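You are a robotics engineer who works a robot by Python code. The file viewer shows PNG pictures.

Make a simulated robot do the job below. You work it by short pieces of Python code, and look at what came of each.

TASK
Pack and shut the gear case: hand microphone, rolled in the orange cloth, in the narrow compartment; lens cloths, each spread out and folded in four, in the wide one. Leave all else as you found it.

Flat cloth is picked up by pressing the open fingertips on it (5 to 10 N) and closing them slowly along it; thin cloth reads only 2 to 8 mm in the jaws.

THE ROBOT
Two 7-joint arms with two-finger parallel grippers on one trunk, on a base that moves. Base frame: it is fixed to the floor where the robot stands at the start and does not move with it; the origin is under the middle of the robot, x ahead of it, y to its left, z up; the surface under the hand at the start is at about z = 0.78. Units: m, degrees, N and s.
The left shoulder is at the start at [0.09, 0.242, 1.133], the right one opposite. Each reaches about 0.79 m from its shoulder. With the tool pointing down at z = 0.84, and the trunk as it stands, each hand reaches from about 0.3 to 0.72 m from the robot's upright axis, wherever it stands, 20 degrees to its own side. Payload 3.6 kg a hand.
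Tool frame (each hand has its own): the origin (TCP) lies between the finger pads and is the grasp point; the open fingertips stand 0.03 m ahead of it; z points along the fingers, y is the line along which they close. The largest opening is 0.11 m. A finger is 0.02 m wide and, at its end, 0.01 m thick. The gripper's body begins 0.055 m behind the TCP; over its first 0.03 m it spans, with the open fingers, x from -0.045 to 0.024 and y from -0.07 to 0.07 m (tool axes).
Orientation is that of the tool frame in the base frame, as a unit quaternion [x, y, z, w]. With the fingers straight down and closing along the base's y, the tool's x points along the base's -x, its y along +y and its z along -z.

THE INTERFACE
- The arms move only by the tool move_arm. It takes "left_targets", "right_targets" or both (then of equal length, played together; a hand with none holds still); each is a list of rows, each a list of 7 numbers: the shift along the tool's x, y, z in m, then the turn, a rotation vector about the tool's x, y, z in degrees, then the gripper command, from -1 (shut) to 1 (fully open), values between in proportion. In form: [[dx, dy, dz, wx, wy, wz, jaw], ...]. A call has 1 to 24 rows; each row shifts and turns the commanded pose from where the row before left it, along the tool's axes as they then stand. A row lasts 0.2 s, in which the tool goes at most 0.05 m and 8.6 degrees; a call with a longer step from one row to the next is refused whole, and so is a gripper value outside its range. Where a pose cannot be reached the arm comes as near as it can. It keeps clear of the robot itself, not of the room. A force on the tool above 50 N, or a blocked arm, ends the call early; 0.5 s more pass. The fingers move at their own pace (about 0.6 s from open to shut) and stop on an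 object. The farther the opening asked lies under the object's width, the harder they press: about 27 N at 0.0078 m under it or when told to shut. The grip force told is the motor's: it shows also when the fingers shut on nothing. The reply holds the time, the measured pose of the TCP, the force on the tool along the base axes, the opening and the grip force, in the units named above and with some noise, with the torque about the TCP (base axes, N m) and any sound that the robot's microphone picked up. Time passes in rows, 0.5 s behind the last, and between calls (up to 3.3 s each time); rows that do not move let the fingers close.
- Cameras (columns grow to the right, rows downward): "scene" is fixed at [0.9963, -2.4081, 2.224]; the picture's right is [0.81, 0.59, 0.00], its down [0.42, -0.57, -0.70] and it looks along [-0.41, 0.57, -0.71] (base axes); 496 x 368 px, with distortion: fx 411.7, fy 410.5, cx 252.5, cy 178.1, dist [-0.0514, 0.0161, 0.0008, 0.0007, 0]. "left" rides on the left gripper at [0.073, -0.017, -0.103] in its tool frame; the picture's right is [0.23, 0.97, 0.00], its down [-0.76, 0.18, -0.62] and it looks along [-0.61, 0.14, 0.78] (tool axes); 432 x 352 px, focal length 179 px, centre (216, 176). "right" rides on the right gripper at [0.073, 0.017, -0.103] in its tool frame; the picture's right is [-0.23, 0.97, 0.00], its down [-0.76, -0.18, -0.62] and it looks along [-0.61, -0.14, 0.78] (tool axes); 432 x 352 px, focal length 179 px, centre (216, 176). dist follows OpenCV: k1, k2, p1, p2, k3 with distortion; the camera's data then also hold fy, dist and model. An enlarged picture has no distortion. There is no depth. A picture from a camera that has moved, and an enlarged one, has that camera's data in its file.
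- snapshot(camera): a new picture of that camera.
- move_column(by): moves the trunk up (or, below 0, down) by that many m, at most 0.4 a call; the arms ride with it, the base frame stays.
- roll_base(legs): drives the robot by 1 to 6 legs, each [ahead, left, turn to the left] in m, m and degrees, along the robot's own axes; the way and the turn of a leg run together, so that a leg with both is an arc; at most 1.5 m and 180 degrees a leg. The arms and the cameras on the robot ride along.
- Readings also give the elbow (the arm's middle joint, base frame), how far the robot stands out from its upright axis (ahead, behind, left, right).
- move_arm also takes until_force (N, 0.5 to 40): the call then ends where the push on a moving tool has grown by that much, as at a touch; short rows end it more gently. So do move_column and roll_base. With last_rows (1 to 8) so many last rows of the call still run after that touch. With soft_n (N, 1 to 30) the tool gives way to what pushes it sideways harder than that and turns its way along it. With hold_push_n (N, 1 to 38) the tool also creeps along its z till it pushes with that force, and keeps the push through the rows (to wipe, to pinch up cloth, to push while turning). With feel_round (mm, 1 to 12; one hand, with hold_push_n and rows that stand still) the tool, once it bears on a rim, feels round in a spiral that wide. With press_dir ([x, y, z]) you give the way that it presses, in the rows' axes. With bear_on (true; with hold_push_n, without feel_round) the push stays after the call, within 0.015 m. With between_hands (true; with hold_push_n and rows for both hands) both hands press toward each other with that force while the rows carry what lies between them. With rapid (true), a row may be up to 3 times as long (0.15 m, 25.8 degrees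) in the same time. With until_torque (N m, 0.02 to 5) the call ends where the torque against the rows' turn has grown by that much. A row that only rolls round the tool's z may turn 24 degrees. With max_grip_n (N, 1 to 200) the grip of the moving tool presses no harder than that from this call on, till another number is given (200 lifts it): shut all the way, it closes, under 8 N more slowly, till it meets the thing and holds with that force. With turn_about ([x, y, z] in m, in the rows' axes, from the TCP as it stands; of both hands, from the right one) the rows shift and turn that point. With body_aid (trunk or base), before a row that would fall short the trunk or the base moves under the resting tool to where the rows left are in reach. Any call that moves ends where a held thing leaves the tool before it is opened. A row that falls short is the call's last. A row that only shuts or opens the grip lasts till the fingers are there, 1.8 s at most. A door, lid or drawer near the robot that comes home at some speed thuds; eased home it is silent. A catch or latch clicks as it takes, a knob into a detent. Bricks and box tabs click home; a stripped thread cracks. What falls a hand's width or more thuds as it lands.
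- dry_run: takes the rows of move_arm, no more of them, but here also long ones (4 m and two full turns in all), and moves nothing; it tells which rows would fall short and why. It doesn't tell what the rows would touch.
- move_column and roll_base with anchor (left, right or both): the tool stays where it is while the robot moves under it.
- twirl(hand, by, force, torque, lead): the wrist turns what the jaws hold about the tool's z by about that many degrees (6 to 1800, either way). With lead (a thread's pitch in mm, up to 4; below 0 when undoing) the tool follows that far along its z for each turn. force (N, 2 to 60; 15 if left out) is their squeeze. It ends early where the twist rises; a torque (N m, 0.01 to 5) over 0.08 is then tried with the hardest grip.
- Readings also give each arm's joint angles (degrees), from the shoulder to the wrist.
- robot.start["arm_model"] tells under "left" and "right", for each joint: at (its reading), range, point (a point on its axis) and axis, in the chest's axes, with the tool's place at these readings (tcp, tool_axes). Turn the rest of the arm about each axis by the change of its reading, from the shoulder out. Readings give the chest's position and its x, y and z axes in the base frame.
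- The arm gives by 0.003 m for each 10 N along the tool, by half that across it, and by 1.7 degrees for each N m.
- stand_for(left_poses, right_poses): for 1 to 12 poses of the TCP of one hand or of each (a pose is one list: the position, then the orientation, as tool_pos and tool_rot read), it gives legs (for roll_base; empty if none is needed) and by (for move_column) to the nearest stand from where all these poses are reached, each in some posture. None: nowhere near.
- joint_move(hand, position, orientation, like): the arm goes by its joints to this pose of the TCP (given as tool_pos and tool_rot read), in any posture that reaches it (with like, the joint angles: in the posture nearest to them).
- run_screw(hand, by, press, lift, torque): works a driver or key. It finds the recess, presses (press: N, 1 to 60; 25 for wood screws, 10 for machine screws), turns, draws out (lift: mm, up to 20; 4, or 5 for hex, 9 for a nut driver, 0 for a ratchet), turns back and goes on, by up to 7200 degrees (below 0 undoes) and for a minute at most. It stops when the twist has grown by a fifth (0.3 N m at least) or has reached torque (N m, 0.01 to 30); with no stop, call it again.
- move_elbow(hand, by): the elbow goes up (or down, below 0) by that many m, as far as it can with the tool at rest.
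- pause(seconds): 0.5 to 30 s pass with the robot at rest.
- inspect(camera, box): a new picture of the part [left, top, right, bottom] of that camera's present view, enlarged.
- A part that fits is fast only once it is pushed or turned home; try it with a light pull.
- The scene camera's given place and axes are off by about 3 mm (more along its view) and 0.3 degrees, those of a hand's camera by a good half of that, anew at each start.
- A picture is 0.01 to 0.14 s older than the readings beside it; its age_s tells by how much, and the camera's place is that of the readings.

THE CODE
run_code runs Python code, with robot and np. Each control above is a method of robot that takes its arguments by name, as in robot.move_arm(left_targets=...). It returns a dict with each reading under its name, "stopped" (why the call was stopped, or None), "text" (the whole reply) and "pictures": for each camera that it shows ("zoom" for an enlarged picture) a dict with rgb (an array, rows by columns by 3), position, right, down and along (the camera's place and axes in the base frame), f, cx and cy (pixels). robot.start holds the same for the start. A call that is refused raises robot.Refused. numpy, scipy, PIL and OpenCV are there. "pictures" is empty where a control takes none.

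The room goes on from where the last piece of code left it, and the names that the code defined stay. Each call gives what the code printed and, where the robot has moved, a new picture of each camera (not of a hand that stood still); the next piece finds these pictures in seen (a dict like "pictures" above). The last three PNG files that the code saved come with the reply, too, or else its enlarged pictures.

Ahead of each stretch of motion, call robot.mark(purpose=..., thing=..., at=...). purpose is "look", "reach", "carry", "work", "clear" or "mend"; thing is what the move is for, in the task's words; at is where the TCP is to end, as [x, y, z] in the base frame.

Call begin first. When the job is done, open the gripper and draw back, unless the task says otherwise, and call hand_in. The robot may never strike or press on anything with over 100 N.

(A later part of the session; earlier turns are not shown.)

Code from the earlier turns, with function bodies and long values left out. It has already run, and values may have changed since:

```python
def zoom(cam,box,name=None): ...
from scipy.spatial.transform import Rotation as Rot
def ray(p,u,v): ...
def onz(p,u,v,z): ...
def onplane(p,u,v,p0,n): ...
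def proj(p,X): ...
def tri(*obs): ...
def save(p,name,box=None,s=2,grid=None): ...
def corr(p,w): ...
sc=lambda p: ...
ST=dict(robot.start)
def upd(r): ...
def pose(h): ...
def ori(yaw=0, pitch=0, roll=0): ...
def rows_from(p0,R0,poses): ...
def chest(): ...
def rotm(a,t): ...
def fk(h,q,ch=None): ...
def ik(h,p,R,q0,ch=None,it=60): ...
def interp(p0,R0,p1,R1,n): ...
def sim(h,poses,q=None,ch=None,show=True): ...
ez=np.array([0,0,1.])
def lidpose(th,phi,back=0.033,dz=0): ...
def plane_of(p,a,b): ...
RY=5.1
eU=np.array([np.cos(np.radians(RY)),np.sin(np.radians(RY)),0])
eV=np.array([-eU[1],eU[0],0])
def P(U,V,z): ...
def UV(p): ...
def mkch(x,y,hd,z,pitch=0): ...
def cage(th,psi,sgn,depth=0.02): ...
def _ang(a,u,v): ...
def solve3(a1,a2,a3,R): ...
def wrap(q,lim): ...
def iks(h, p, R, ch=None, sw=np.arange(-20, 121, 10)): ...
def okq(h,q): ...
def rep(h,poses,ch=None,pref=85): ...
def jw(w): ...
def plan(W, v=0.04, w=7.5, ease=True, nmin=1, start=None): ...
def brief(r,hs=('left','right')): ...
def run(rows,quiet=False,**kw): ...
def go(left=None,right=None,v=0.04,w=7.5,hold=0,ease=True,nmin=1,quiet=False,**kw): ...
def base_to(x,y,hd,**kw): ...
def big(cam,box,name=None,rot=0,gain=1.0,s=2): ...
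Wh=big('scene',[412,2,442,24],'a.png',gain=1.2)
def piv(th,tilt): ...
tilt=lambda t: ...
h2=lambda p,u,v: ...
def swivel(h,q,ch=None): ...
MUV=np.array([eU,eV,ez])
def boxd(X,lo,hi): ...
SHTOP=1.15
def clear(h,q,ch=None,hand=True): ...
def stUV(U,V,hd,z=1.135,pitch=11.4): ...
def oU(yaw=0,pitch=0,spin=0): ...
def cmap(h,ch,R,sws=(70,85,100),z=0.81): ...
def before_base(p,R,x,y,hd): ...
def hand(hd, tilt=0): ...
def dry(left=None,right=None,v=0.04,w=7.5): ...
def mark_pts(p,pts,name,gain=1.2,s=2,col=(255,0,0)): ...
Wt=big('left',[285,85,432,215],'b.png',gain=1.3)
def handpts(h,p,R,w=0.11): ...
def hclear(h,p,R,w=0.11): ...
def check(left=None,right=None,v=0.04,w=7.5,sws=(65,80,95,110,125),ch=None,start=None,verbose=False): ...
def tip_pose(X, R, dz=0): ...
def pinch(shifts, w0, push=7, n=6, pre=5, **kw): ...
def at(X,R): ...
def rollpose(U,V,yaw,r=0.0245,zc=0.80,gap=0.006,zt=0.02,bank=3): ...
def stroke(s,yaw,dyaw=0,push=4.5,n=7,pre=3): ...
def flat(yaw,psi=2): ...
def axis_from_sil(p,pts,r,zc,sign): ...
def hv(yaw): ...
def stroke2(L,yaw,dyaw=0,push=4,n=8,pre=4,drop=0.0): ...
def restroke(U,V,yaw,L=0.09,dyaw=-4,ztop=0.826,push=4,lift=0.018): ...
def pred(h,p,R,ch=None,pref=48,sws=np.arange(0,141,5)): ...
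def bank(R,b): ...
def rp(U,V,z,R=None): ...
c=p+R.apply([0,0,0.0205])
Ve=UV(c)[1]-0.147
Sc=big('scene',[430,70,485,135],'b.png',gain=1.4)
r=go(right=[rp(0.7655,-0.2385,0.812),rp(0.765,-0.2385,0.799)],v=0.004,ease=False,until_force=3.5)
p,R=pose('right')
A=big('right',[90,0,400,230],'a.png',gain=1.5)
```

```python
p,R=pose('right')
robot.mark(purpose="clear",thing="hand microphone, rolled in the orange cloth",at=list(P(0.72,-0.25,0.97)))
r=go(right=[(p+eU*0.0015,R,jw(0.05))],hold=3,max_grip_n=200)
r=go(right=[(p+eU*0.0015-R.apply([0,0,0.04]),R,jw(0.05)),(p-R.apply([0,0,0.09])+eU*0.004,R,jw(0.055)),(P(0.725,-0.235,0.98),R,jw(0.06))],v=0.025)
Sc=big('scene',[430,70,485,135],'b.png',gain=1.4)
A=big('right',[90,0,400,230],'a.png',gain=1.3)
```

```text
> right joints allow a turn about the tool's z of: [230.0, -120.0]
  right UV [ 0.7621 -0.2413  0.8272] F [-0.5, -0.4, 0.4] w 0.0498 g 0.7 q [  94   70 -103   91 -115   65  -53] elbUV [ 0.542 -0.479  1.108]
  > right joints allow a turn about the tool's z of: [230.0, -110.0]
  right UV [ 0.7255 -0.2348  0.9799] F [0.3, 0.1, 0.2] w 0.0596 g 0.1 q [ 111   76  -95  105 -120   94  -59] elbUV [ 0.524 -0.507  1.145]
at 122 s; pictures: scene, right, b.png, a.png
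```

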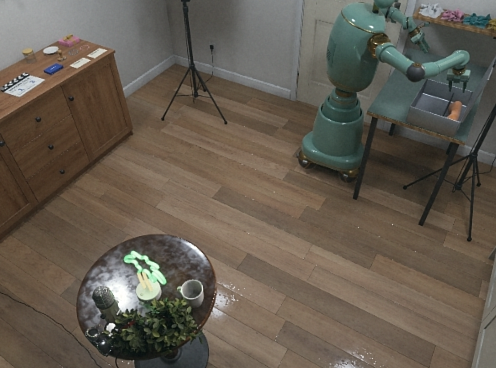

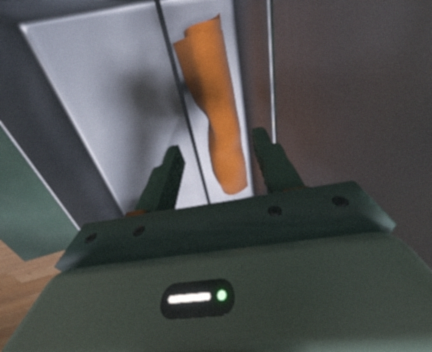

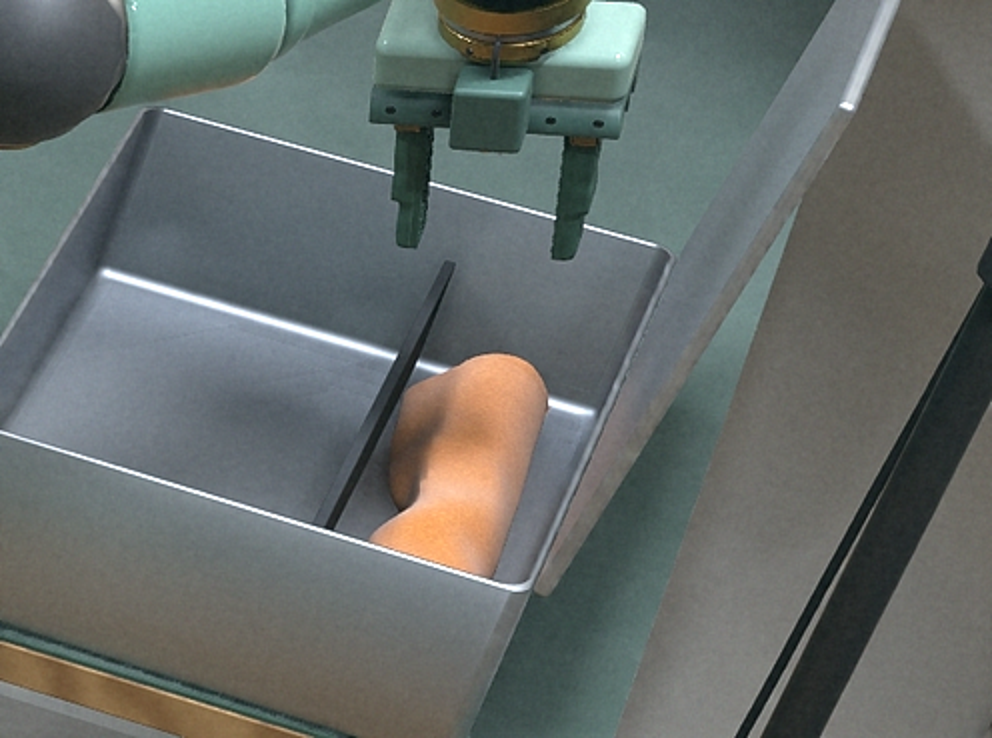

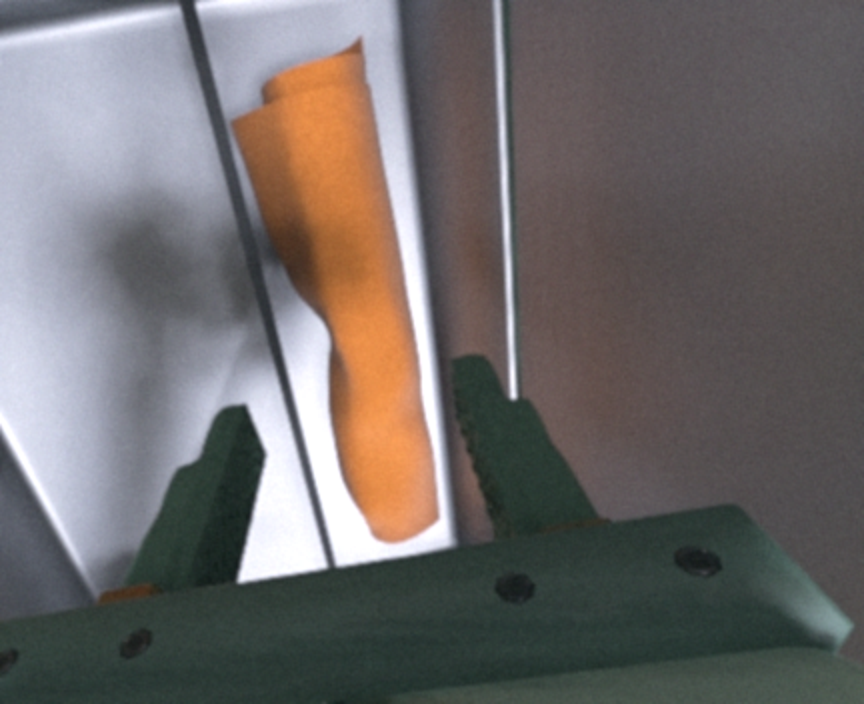

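```python
G1=big('scene',[412,0,456,33],'a.png',gain=1.3)
G2=big('scene',[438,4,482,37],'b.png',gain=1.4)
G3=big('scene',[460,8,496,40],'c.png',gain=1.5)
print('grey c1',tri(h2(Wh,765,525),h2(Wt,128,278)),'c2',tri(h2(Wh,297,388),h2(Wt,842,78)),'fold',tri(h2(Wh,640,485),h2(Wt,292,252)))
```

```text
grey c1 (array([0.4126, 0.3529, 1.1019]), [0.0015, 0.0015]) c2 (array([0.3073, 0.3704, 1.0981]), [0.0014, 0.0014]) fold (array([0.3837, 0.3647, 1.0993]), [0.0021, 0.0021])
at 122 s; pictures: a.png, b.png, c.png
```

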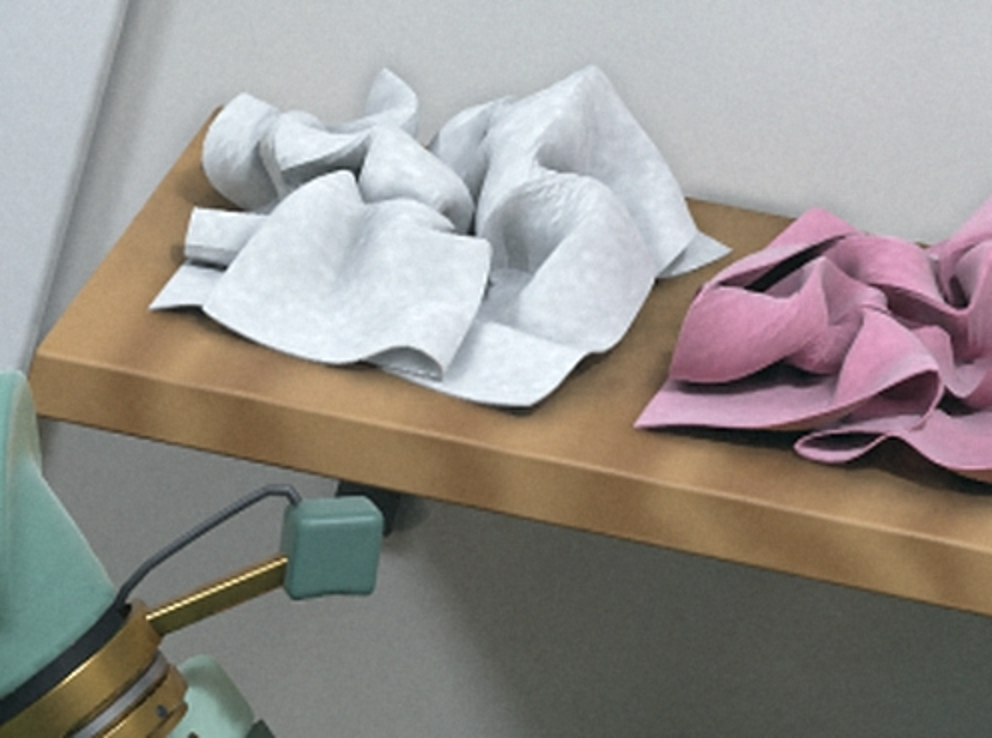

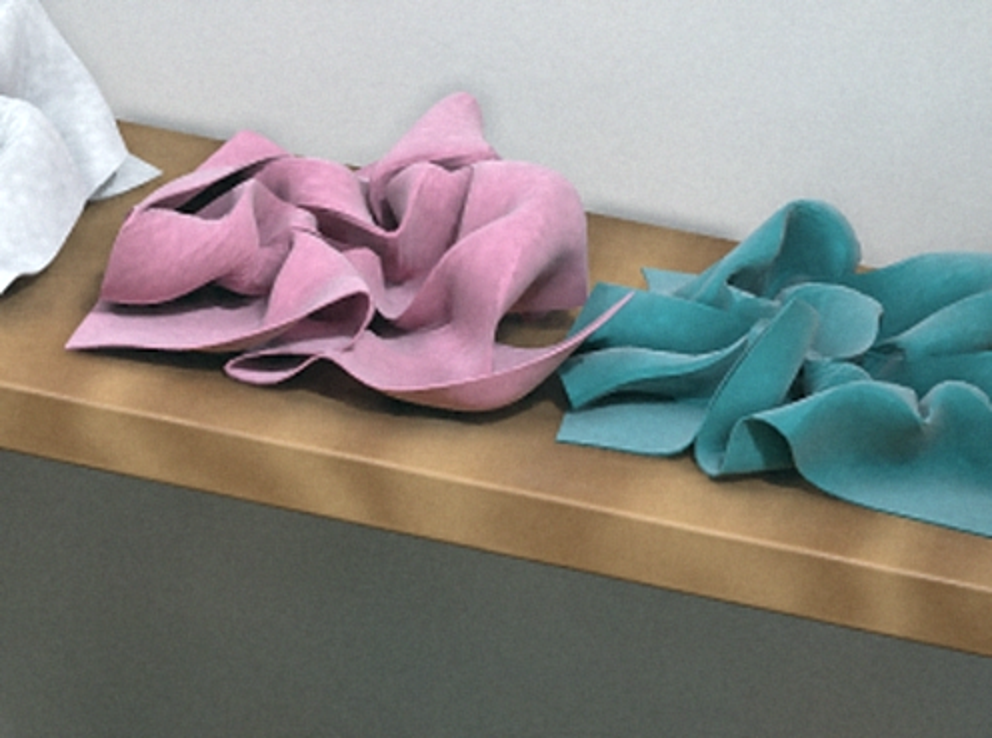

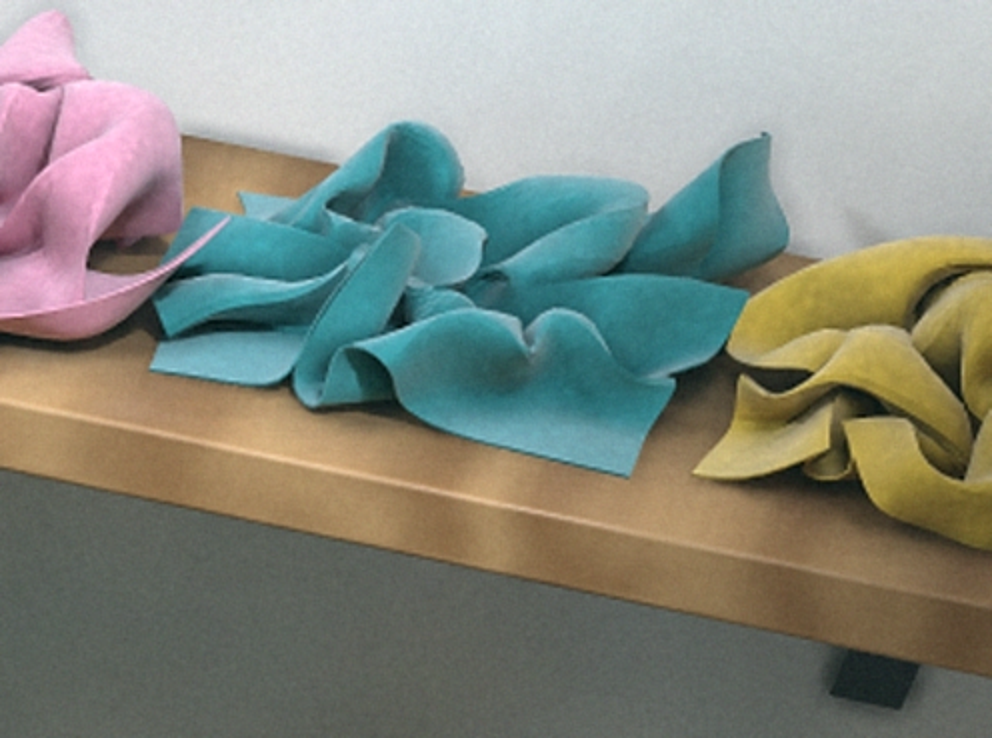

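```python
print('grey',[np.round(UV(onz(*h2(G1,u,v),1.098)),3) for u,v in[(152,308),(205,308),(440,378),(528,407),(732,252)]])
print('pink',[np.round(UV(onz(*h2(G2,u,v),1.098)),3) for u,v in[(66,347),(470,410)]])
print('teal',[np.round(UV(onz(*h2(G3,u,v),1.098)),3) for u,v in[(150,371),(628,476),(240,194)]],'yellow',np.round(UV(onz(*h2(G3,694,474),1.098)),3))
def tp(U,V,z,R,w=None): return (at(P(U,V,z),R),R,None if w is None else (-1 if w==0 else jw(w)))
Lw=[tp(0.45,0.17,1.05,hand(8,46),0.055),tp(0.40,0.22,1.15,hand(25,43),0.055),tp(0.325,0.33,1.17,hand(45,40),0.055)]
Rw=[tp(0.66,-0.09,1.02,hand(88,20),0.055),tp(0.57,0.12,1.13,hand(88,35),0.055),tp(0.465,0.315,1.17,hand(88,45),0.055)]
check(Lw,Rw,sws=(50,65,80,95,110));print(dry(Lw,Rw))
rep('left',[Lw[-1],tp(0.335,0.365,1.098,hand(45,40))]);rep('right',[Rw[-1],tp(0.42,0.335,1.098,hand(88,45))])
```

```text
grey [array([0.324, 0.335, 1.098]), array([0.338, 0.343, 1.098]), array([0.412, 0.327, 1.098]), array([0.44 , 0.319, 1.098]), array([0.467, 0.463, 1.098])]
pink [array([0.47 , 0.322, 1.098]), array([0.583, 0.335, 1.098])]
teal [array([0.609, 0.326, 1.098]), array([0.736, 0.321, 1.098]), array([0.607, 0.461, 1.098])] yellow [0.752 0.331 1.098]
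left 17 rows; arm {50: np.float64(0.056), 65: np.float64(0.037), 80: np.float64(0.039), 95: np.float64(0.034), 110: np.float64(0.036)} hand shelf/case/lid/table/wall [0.062 0.225 9.    0.207 0.137] noIK []
right 17 rows; arm {50: np.float64(0.357), 65: np.float64(0.299), 80: np.float64(0.197), 95: np.float64(0.197), 110: np.float64(0.197)} hand shelf/case/lid/table/wall [0.067 0.089 0.055 0.245 0.177] noIK []
hands apart 0.047
True
[0.311 0.316 1.193] d=0.326 sw 70..140 @85 q=[ -47  121  100  126  130 -127  -60] elbUV=[0.01 0.39 1.23]
[0.321 0.351 1.121] d=0.311 sw 50..135 @85 q=[ -45  115   81  129  110 -106  -71] elbUV=[-0.02  0.39  1.22]
[0.464 0.294 1.191] d=0.542 sw 75..140 @125 q=[ 120   -3  -80   63 -109   74   -4] elbUV=[ 0.5  -0.11  1.24]
[0.419 0.314 1.119] d=0.525 sw 80..140 @120 q=[ 112   -7  -80   70 -122   71    7] elbUV=[ 0.49 -0.09  1.19]
at 122 s; pictures: scene
```

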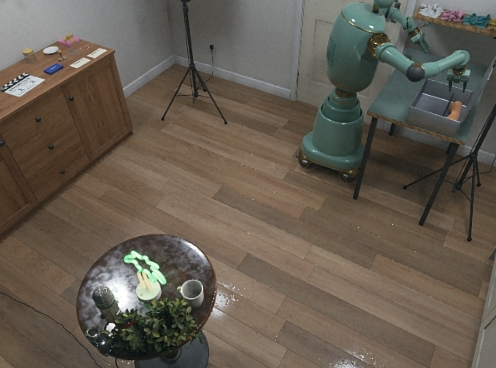

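```python
robot.mark(purpose="reach",thing="grey lens cloth",at=list(P(0.335,0.36,1.12)))
r=go(Lw,Rw)
print(swivel('left',ST['left_joint angles']),clear('left',ST['left_joint angles'],hand=False))
A=big('left',[100,0,340,200],'a.png',gain=1.1)
B=big('right',[80,0,320,200],'b.png',gain=1.1)
```

```text
> left joints allow a turn about the tool's z of: [130.0, -240.0]
  > right joints allow a turn about the tool's z of: [190.0, -170.0]
  left UV [0.3106 0.3166 1.1932] F [-0.7, -0.4, -0.5] w 0.0546 g 0.0 q [ 133   59  -81  126  130 -126  -60] elbUV [0.005 0.389 1.232]
  right UV [0.4653 0.2942 1.1932] F [0.1, -0.5, 0.0] w 0.0552 g 0.1 q [ 119   -4  -76   63 -114   77   -5] elbUV [ 0.497 -0.111  1.231]
83.26580225964003 0.04774825582294899
at 126 s; pictures: scene, right, left, a.png, b.png
```

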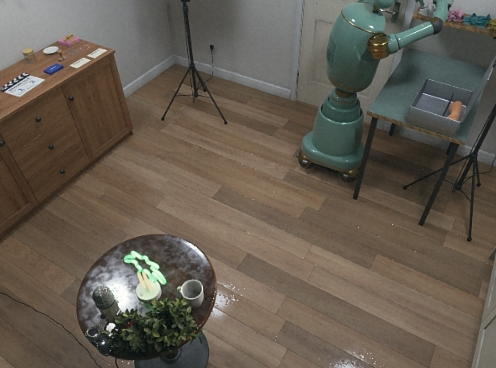

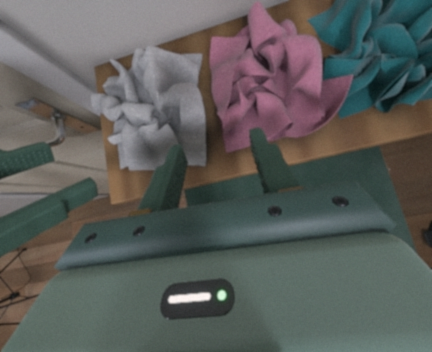

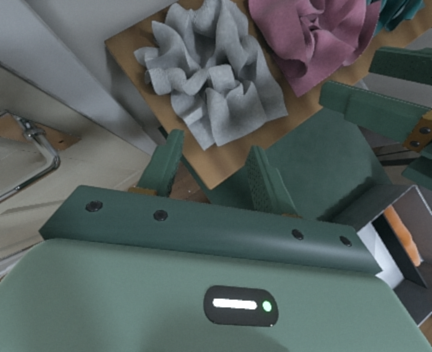

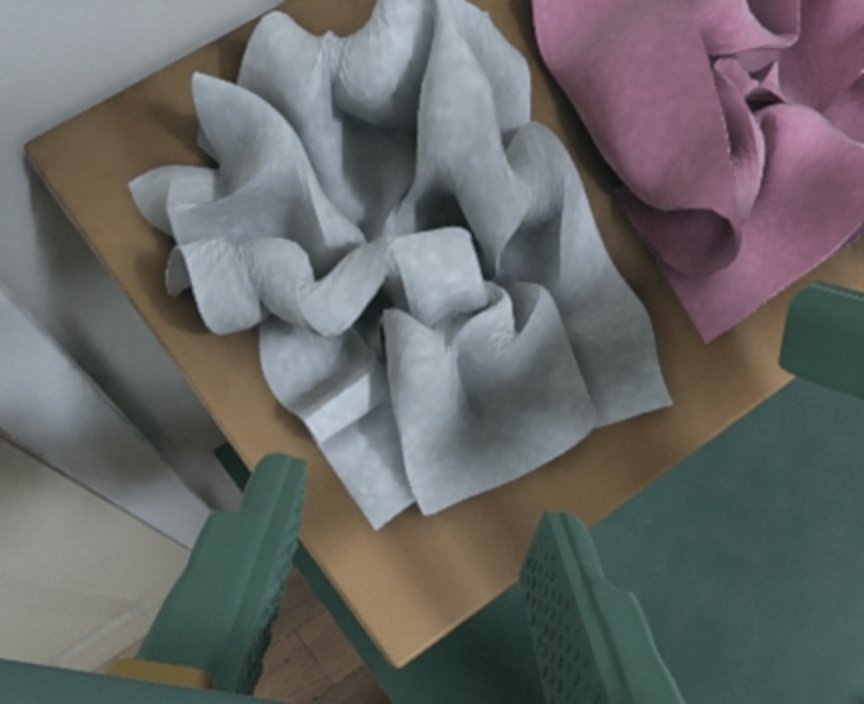

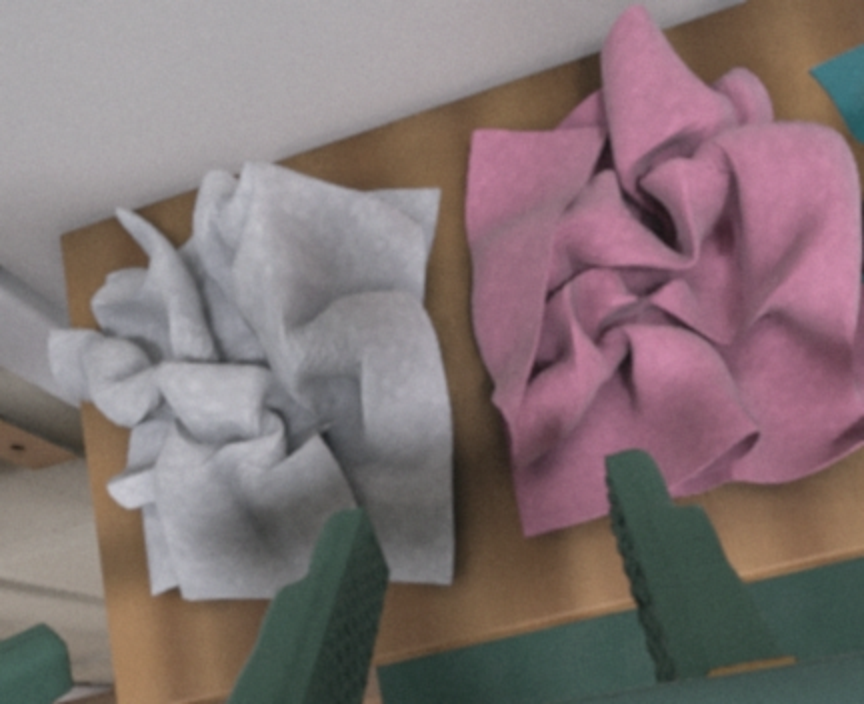

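```python
A2=big('left',[165,85,255,160],'a.png',gain=1.4)
B2=big('right',[100,110,215,190],'b.png',gain=1.4)
G1=big('scene',[412,0,440,24],'c.png',gain=1.4)
print('A',tri(h2(A,376,529),h2(B,152,594)),'fold',tri(h2(A,425,516),h2(B,183,598)),'B',tri(h2(A,672,404),h2(B,453,584)))
X,e=tri((seen['left'],38,137),(seen['right'],55,118));print('handle',UV(X),e)
X,e=tri((seen['left'],55,163),(seen['right'],58,138));print('handle',UV(X),e)
print('shelf corner',UV(tri(h2(A,397,667),(seen['right'],111,204))[0]))
```

```text
A (array([0.2935, 0.3668, 1.1001]), [0.0, 0.0]) fold (array([0.31  , 0.3622, 1.1051]), [0.0002, 0.0002]) B (array([0.4127, 0.3538, 1.1036]), [0.0, 0.0])
handle [0.1516 0.4912 1.0336] [0.0009, 0.0009]
handle [0.1438 0.4538 1.0243] [0.0015, 0.0015]
shelf corner [0.3033 0.2951 1.0984]
at 126 s; pictures: a.png, b.png, c.png
```

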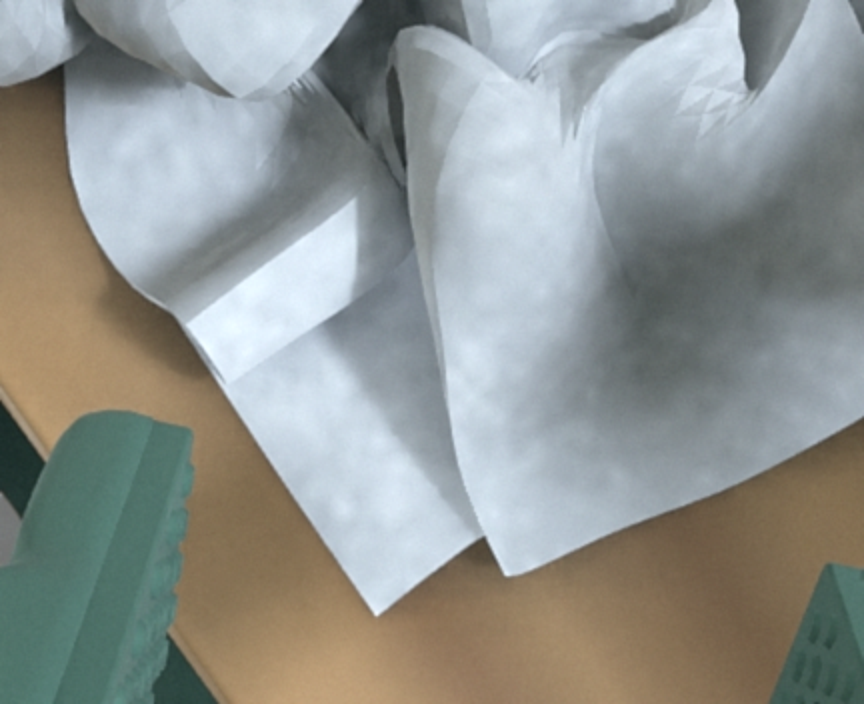

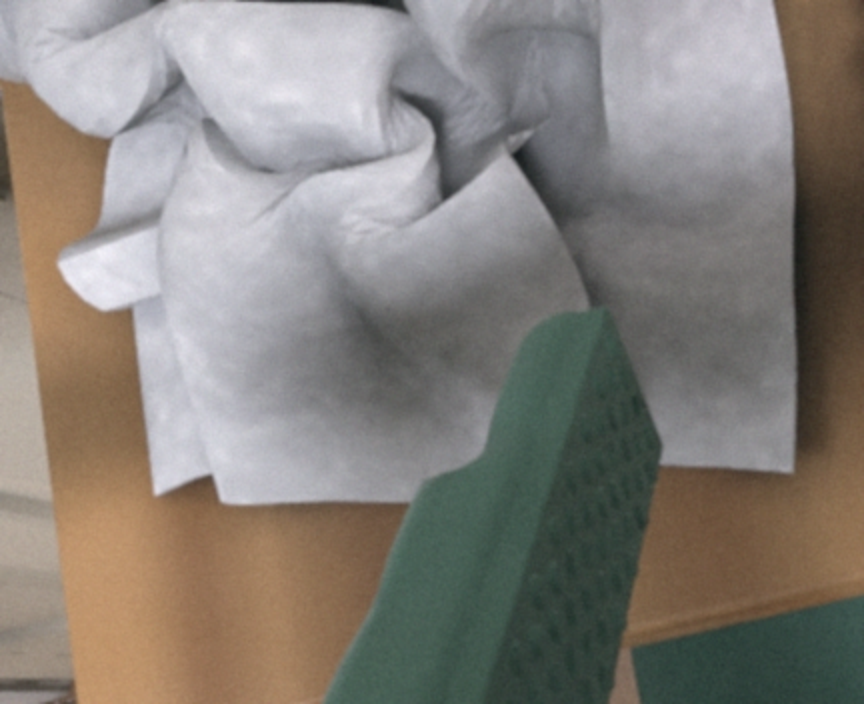

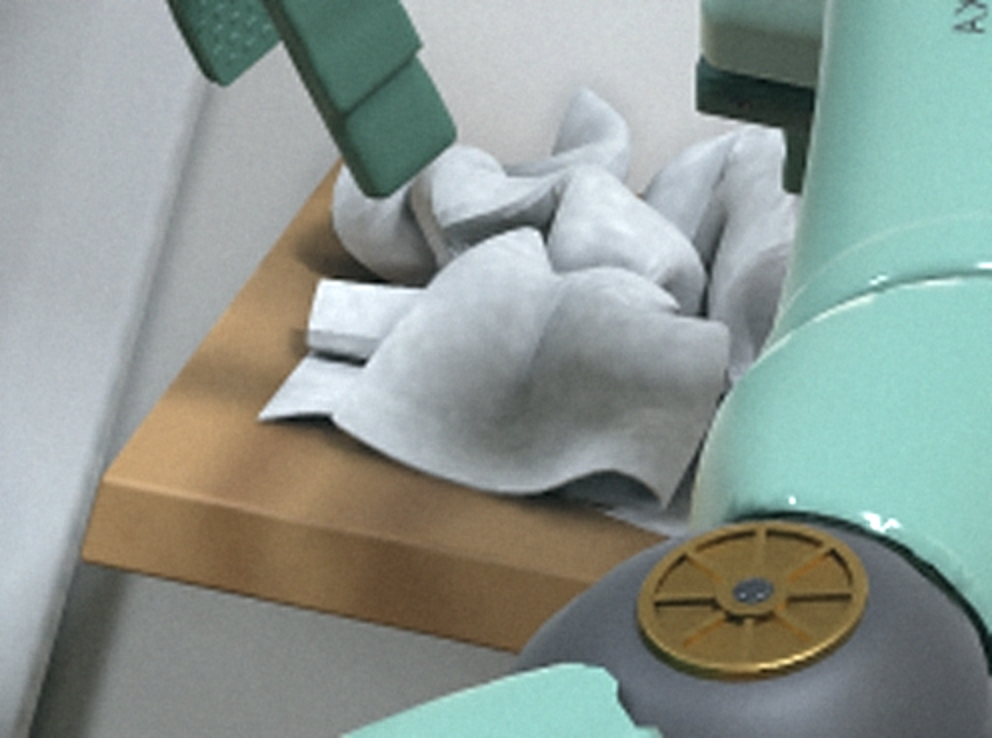

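```python
def clear(h,q,ch=None,hand=True):
    p,R,pts,_=fk(h,q,ch);t=np.linspace(0,1,9)[:,None]
    segs=[(pts[1],pts[3],0.05),(pts[3],pts[5],0.048)]+([(pts[5],p-R[:,2]*0.09,0.045)] if hand else [])
    m=9
    for a,b,r in segs:
        X=(a+(b-a)*t)@MUV.T
        m=min(m,boxd(X,[0.30,0.295,1.075],[0.93,0.51,1.098]).min()-r,boxd(X,[SHU,0.33,1.09],[0.9,0.51,SHTOP]).min()-r,(0.487-X[:,1]).min()-r,boxd(X,[0.0,0.44,1.01],[0.165,0.51,1.05]).min()-r)
    return m
SHU=0.32
def edge3d(p1,pts1,p2,poly2):
    # for each pixel of picture 1, the point of the polyline in picture 2 that meets its ray best
    poly2=np.array(poly2,float);S=np.concatenate([np.linspace(a,b,40) for a,b in zip(poly2[:-1],poly2[1:])]);out=[]
    for u,v in pts1:
        best=min((tri(h2(p1,u,v),h2(p2,*s)) for s in S),key=lambda t:t[1][0]);out.append(np.r_[np.round(UV(best[0]),4),best[1][0]])
    return np.array(out)
print(edge3d(Wt,[(128,278),(145,335),(160,385),(200,455),(250,515)],A,[(672,404),(660,365),(650,315),(620,275),(590,225),(575,160)]))
print('front edge',edge3d(Wt,[(200,252),(290,226)],A,[(672,404),(597,428)]))
print('flap fold',UV(tri(h2(Wt,292,252),h2(A,595,427))[0]),UV(tri(h2(Wt,405,433),h2(A,548,288))[0]))
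print('A side',[UV(onz(*h2(A2,u,v),1.099)) for u,v in[(377,615),(228,385),(485,538)]],UV(tri(h2(A2,228,383),h2(B2,100,310))[0]),UV(tri(h2(A2,187,322),h2(B2,58,262))[0]))
```

```text
[[0.4435 0.316  1.1023 0.    ]
 [0.4474 0.3335 1.105  0.0001]
 [0.4527 0.355  1.1047 0.    ]
 [0.4589 0.3981 1.102  0.    ]
 [0.4498 0.4021 1.1203 0.0009]]
front edge [[0.4301 0.3198 1.0999 0.    ]
 [0.4148 0.3241 1.0989 0.0003]]
flap fold [0.4141 0.3253 1.1031] [0.411  0.3696 1.1262]
A side [array([0.325, 0.339, 1.099]), array([0.3262, 0.3743, 1.099 ]), array([0.3429, 0.3393, 1.099 ])] [0.3248 0.3722 1.1079] [0.3237 0.3791 1.1156]
at 126 s; pictures: none, as the robot has not moved
```

```python
def handr(hd,tilt,roll=0): return ori(hd+RY,tilt,roll)*Rot.from_euler('z',180,degrees=True)
def pinch1(h,w0,shift=(0,0,0),push=6,n=7,pre=2):
    # come down by touch, then close slowly under a held push
    p,R=pose(h)
    r=go(**{h:[(p-ez*0.016,R,jw(w0))]},v=0.005,ease=False,until_force=3,quiet=True) if pre>=0 else None
    p,R=pose(h);d=R.inv().apply(np.array(shift,float))/n
    rows=[[0,0,0,0,0,0,jw(w0)]]*abs(pre)+[[*map(float,d),0,0,0,jw(w0*(1-(k+1)/n))] for k in range(n)]+[[0,0,0,0,0,0,-1]]*2
    return run({h:rows},hold_push_n=push,press_dir=[float(x) for x in R.inv().apply([0,0,-1])])
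def brief(r,hs=('left','right')):
    if r.get('stopped'): print('STOPPED:',r['stopped'][:110])
    known=('t:','left_','right_','trunk','robot x','stands','chest','stopped','left joints','right joints')
    for l in r['text'].split('\n'):
        if not l.startswith(known) and l.strip(): print('  >',l)
    for h in hs:
        p,R=pose(h);print(' ',h,'tip',UV(p+R.apply([0,0,0.03])),'F',ST[h+'_force'],'w',ST[h+'_gripper_width'],'g',ST[h+'_finger_force'],'q',np.round(ST[h+'_joint angles']).astype(int),'elb',np.round(UV(ST[h+'_elbow']),3),('clr %.3f'%clear(h,ST[h+'_joint angles'],hand=False)) if h=='left' else '')
RB=handr(80,36,2);gB=P(0.4415,0.3295,1.098)
Rw=[(tip_pose(gB,RB,0.035),RB,jw(0.032)),(tip_pose(gB,RB,0.009),RB,jw(0.031))]
check(right=Rw)
if dry(right=Rw):
    r=go(right=Rw,v=0.025)
    B=big('right',[160,90,290,190],'b.png',gain=1.4)
    A=big('left',[215,50,345,150],'a.png',gain=1.4)
```

```text
right 4 rows; arm {80: np.float64(0.189), 95: np.float64(0.138), 110: np.float64(0.138), 125: np.float64(0.138)} hand shelf/case/lid/table/wall [0.01  0.407 9.    0.377 0.151] noIK []
  right tip [0.4428 0.337  1.112 ] F [0.1, -0.3, 0.3] w 0.0314 g 0.0 q [ 118  -14  -82   53 -114   81    1] elb [ 0.457 -0.072  1.222]
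at 127 s; pictures: scene, right, b.png, a.png
```

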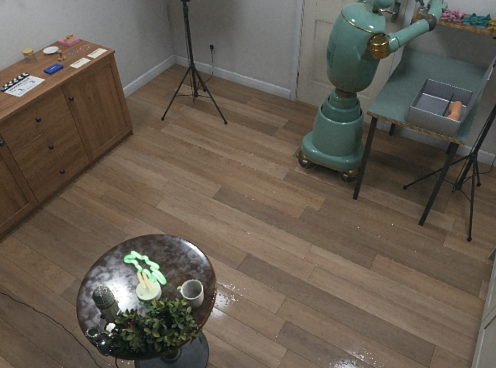

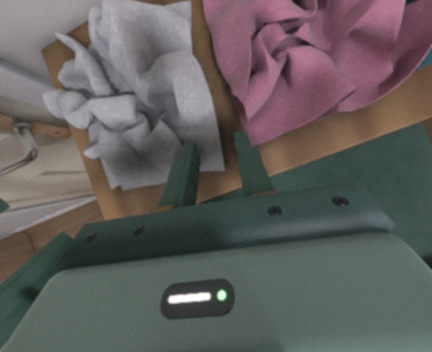

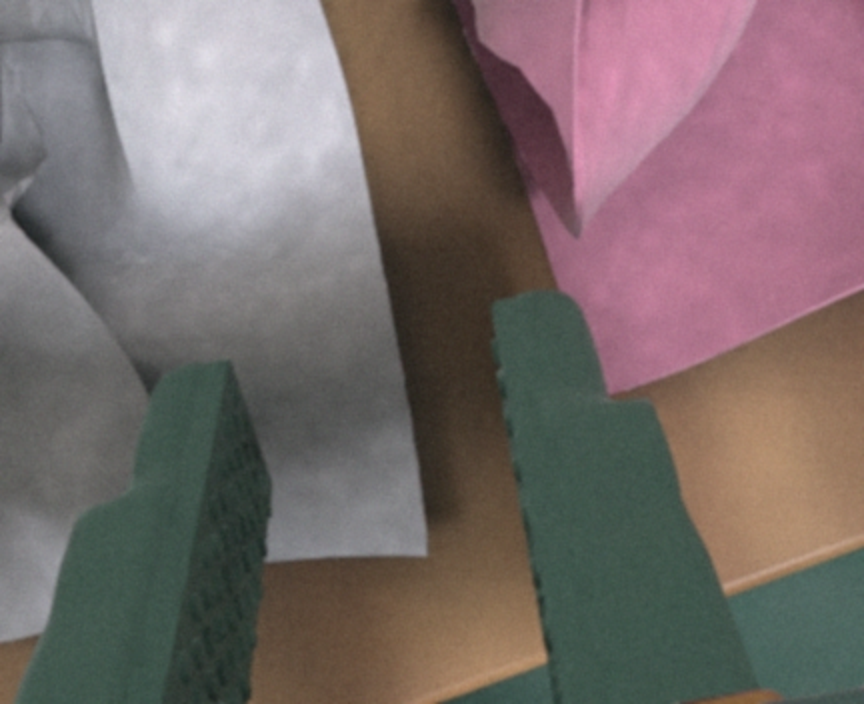

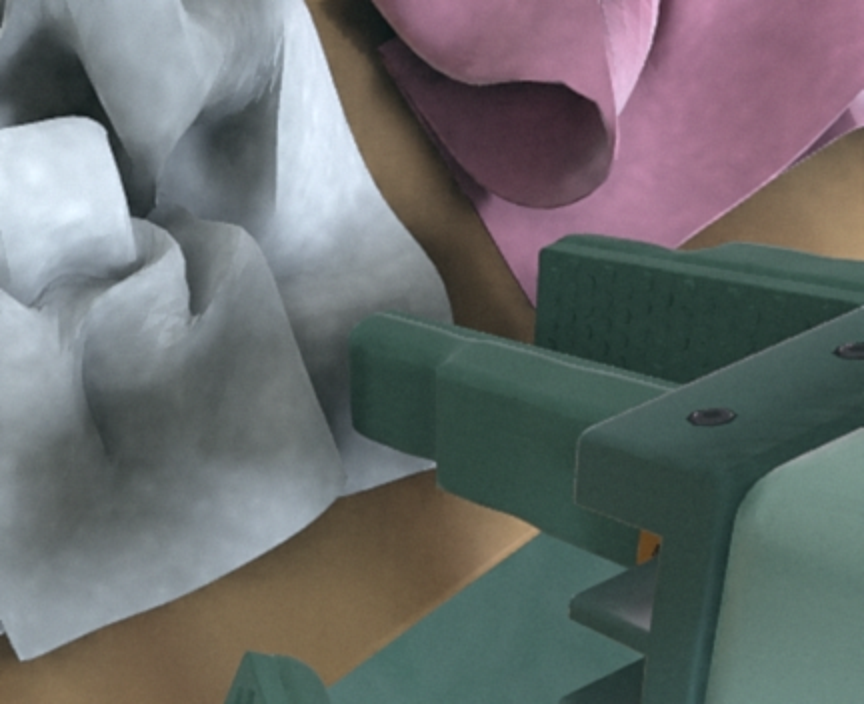

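```python
cdir=hv(80-90)
r=pinch1('right',0.031,shift=-cdir*0.012)
B=big('right',[160,90,290,190],'b.png',gain=1.4)
A=big('left',[215,50,345,150],'a.png',gain=1.4)
```

```text
STOPPED: stopped in row 4 (right hand): the force on the tool changed by as much as was asked; the commanded pose now l
  right tip [0.4427 0.3363 1.1039] F [0.1, -0.1, 0.0] w 0.0314 g 0.1 q [ 118  -14  -83   54 -115   80    2] elb [ 0.461 -0.072  1.217] 
  right tip [0.431 0.338 1.104] F [0.5, -0.9, 4.5] w 0.0017 g 27.1 q [ 118  -14  -83   55 -115   81    4] elb [ 0.456 -0.07   1.219]
at 131 s; pictures: scene, right, b.png, a.png
```

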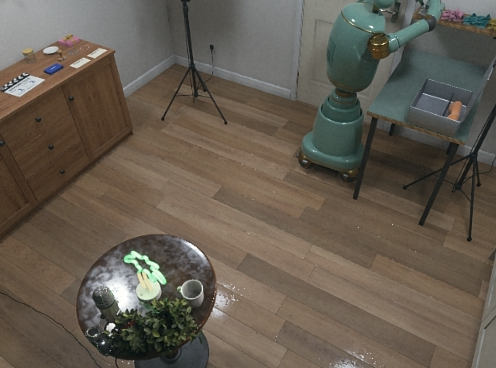

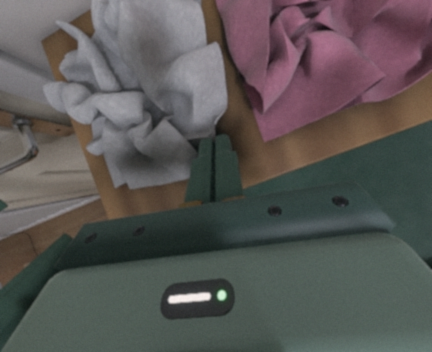

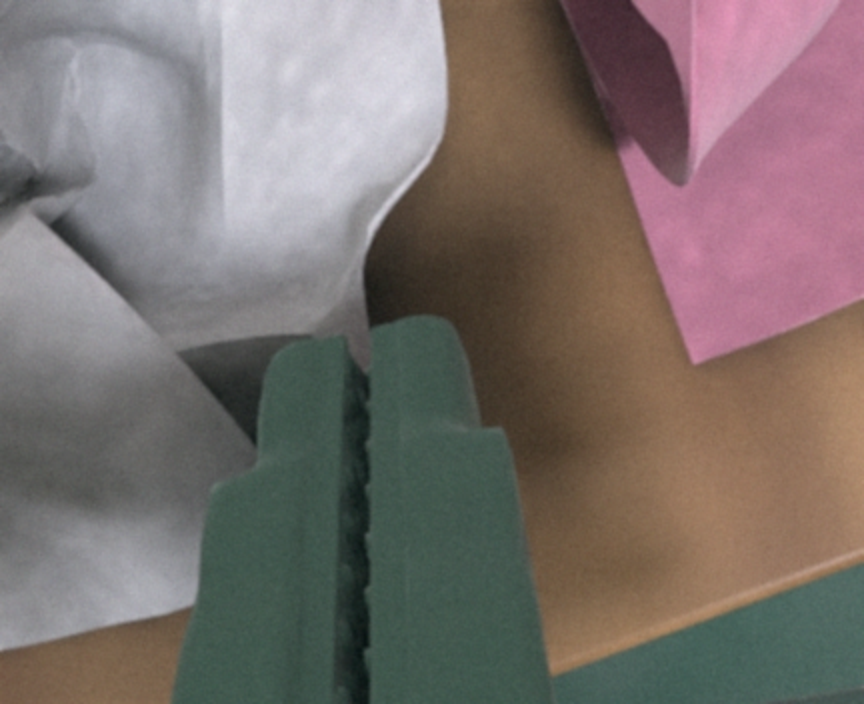

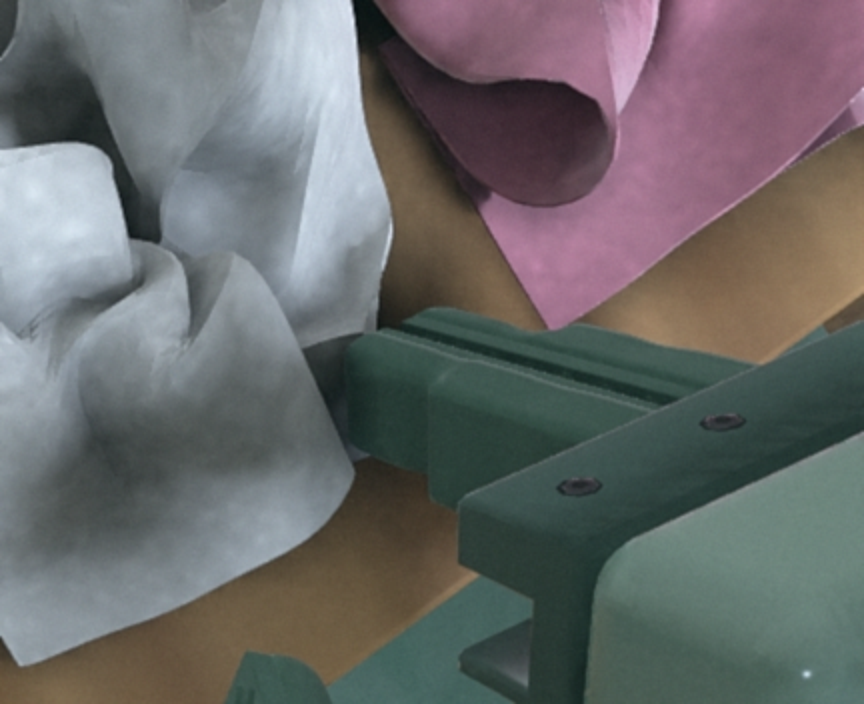

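```python
robot.mark(purpose="work",thing="grey lens cloth",at=list(P(0.47,0.31,1.2)))
Rw=[tp(0.438,0.335,1.135,hand(82,37),0),tp(0.475,0.322,1.185,hand(85,40),0)]
if dry(right=Rw):
    r=go(right=Rw,v=0.02)
    A=big('left',[130,0,350,180],'a.png',gain=1.3)
    B=big('right',[40,30,260,210],'b.png',gain=1.3)
```

```text
right tip [0.4749 0.3225 1.1822] F [-0.1, -0.5, -0.2] w 0.0017 g 26.8 q [ 124  -10  -78   49 -109   83  -12] elb [ 0.465 -0.091  1.25 ]
at 132 s; pictures: scene, right, a.png, b.png
```

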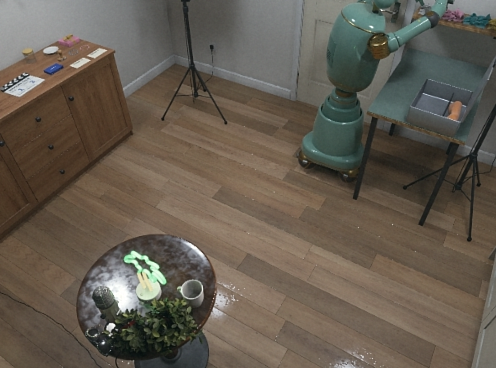

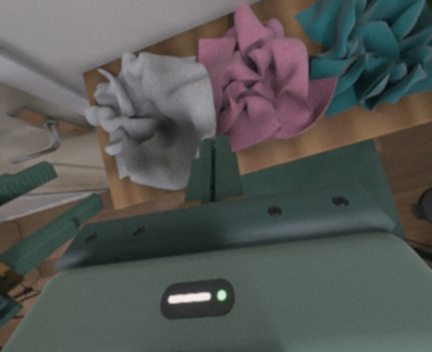

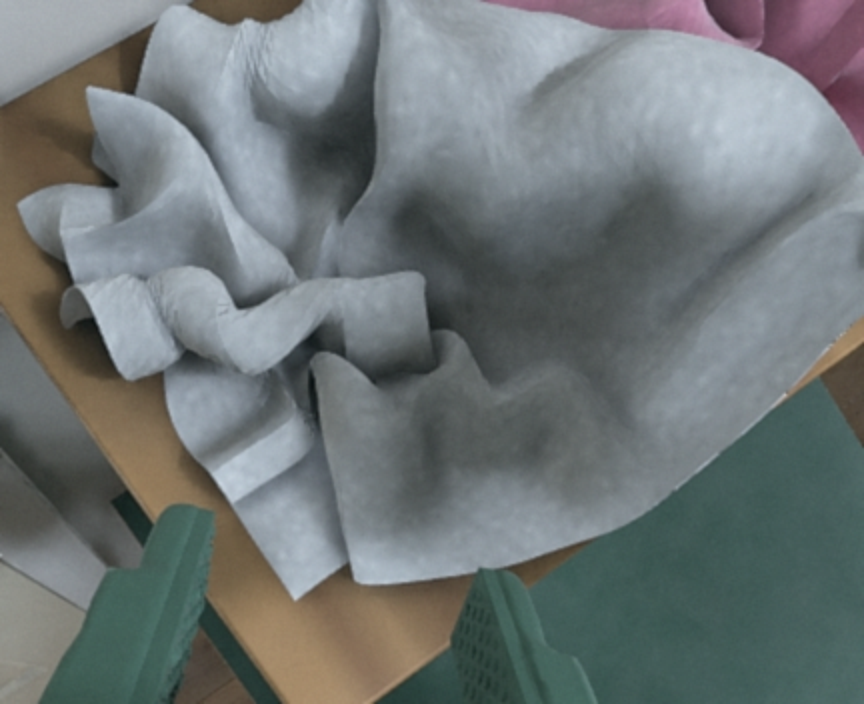

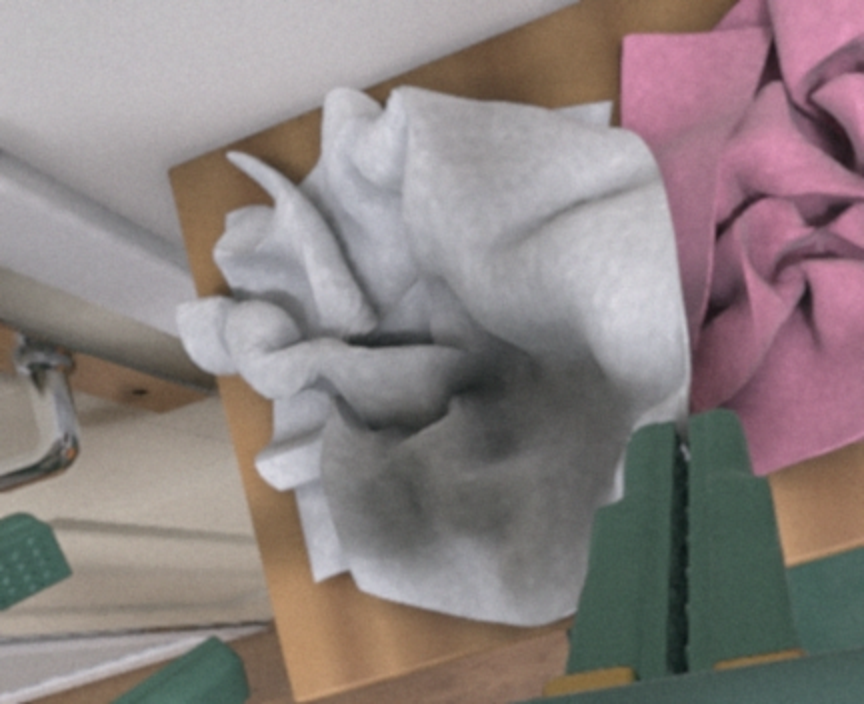

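```python
Rw=[tp(0.51,0.315,1.228,hand(82,50),0)]
if dry(right=Rw):
    r=go(right=Rw,v=0.018)
    A=big('left',[130,20,350,200],'a.png',gain=1.3)
    B=big('right',[40,50,260,230],'b.png',gain=1.3)
```

```text
right tip [0.5107 0.3151 1.2279] F [0.0, -0.3, -0.3] w 0.0017 g 26.8 q [ 123   -4  -76   55 -112   76   -6] elb [ 0.491 -0.118  1.253]
at 134 s; pictures: scene, right, a.png, b.png
```

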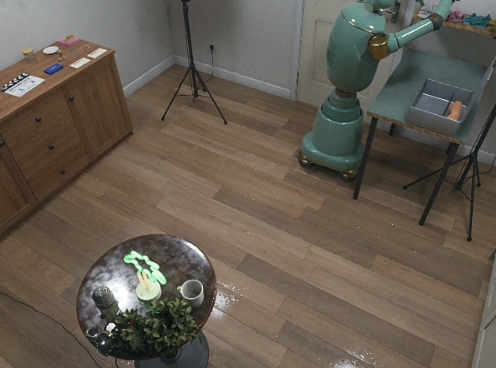

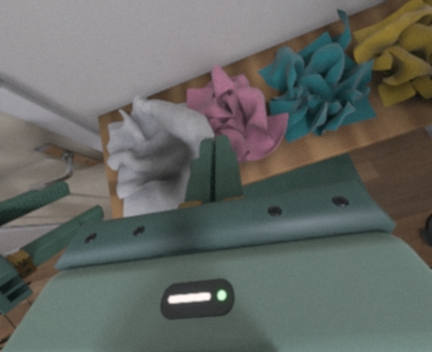

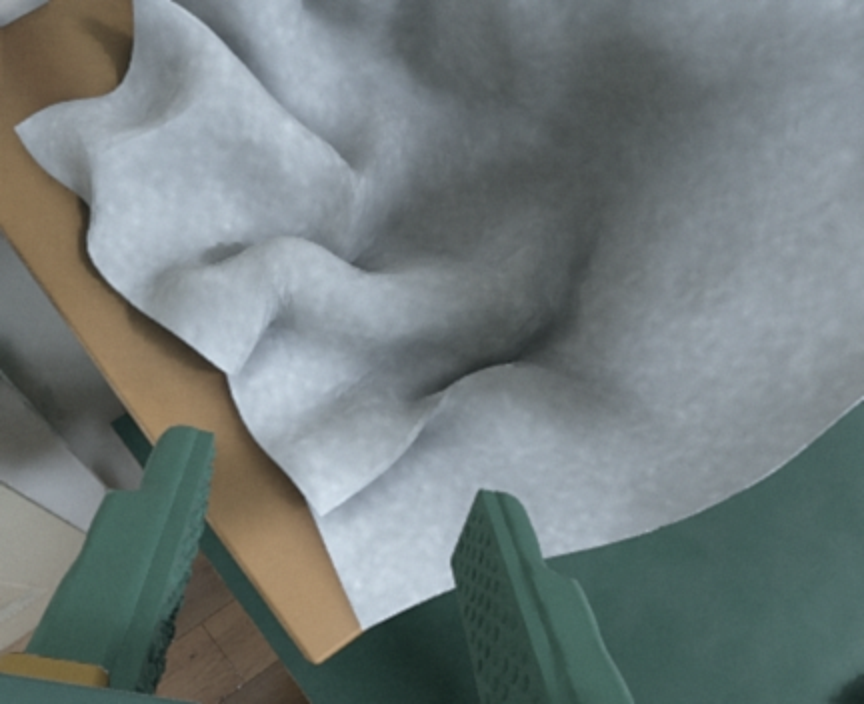

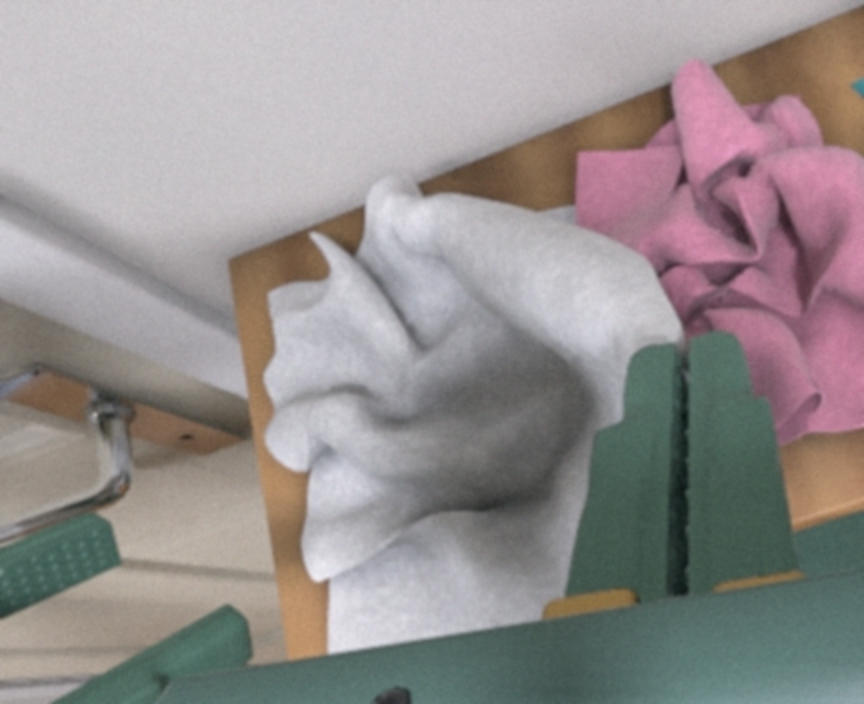

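```python
Sc=big('scene',[410,0,460,38],'c.png',gain=1.4)
print([UV(onz(*h2(A,u,v),1.099)) for u,v in[(362,630),(322,517),(450,590),(315,663)]])
```

```text
[array([0.3216, 0.2951, 1.099 ]), array([0.3318, 0.332 , 1.099 ]), array([0.353 , 0.2889, 1.099 ]), array([0.3032, 0.2953, 1.099 ])]
at 134 s; pictures: c.png
```

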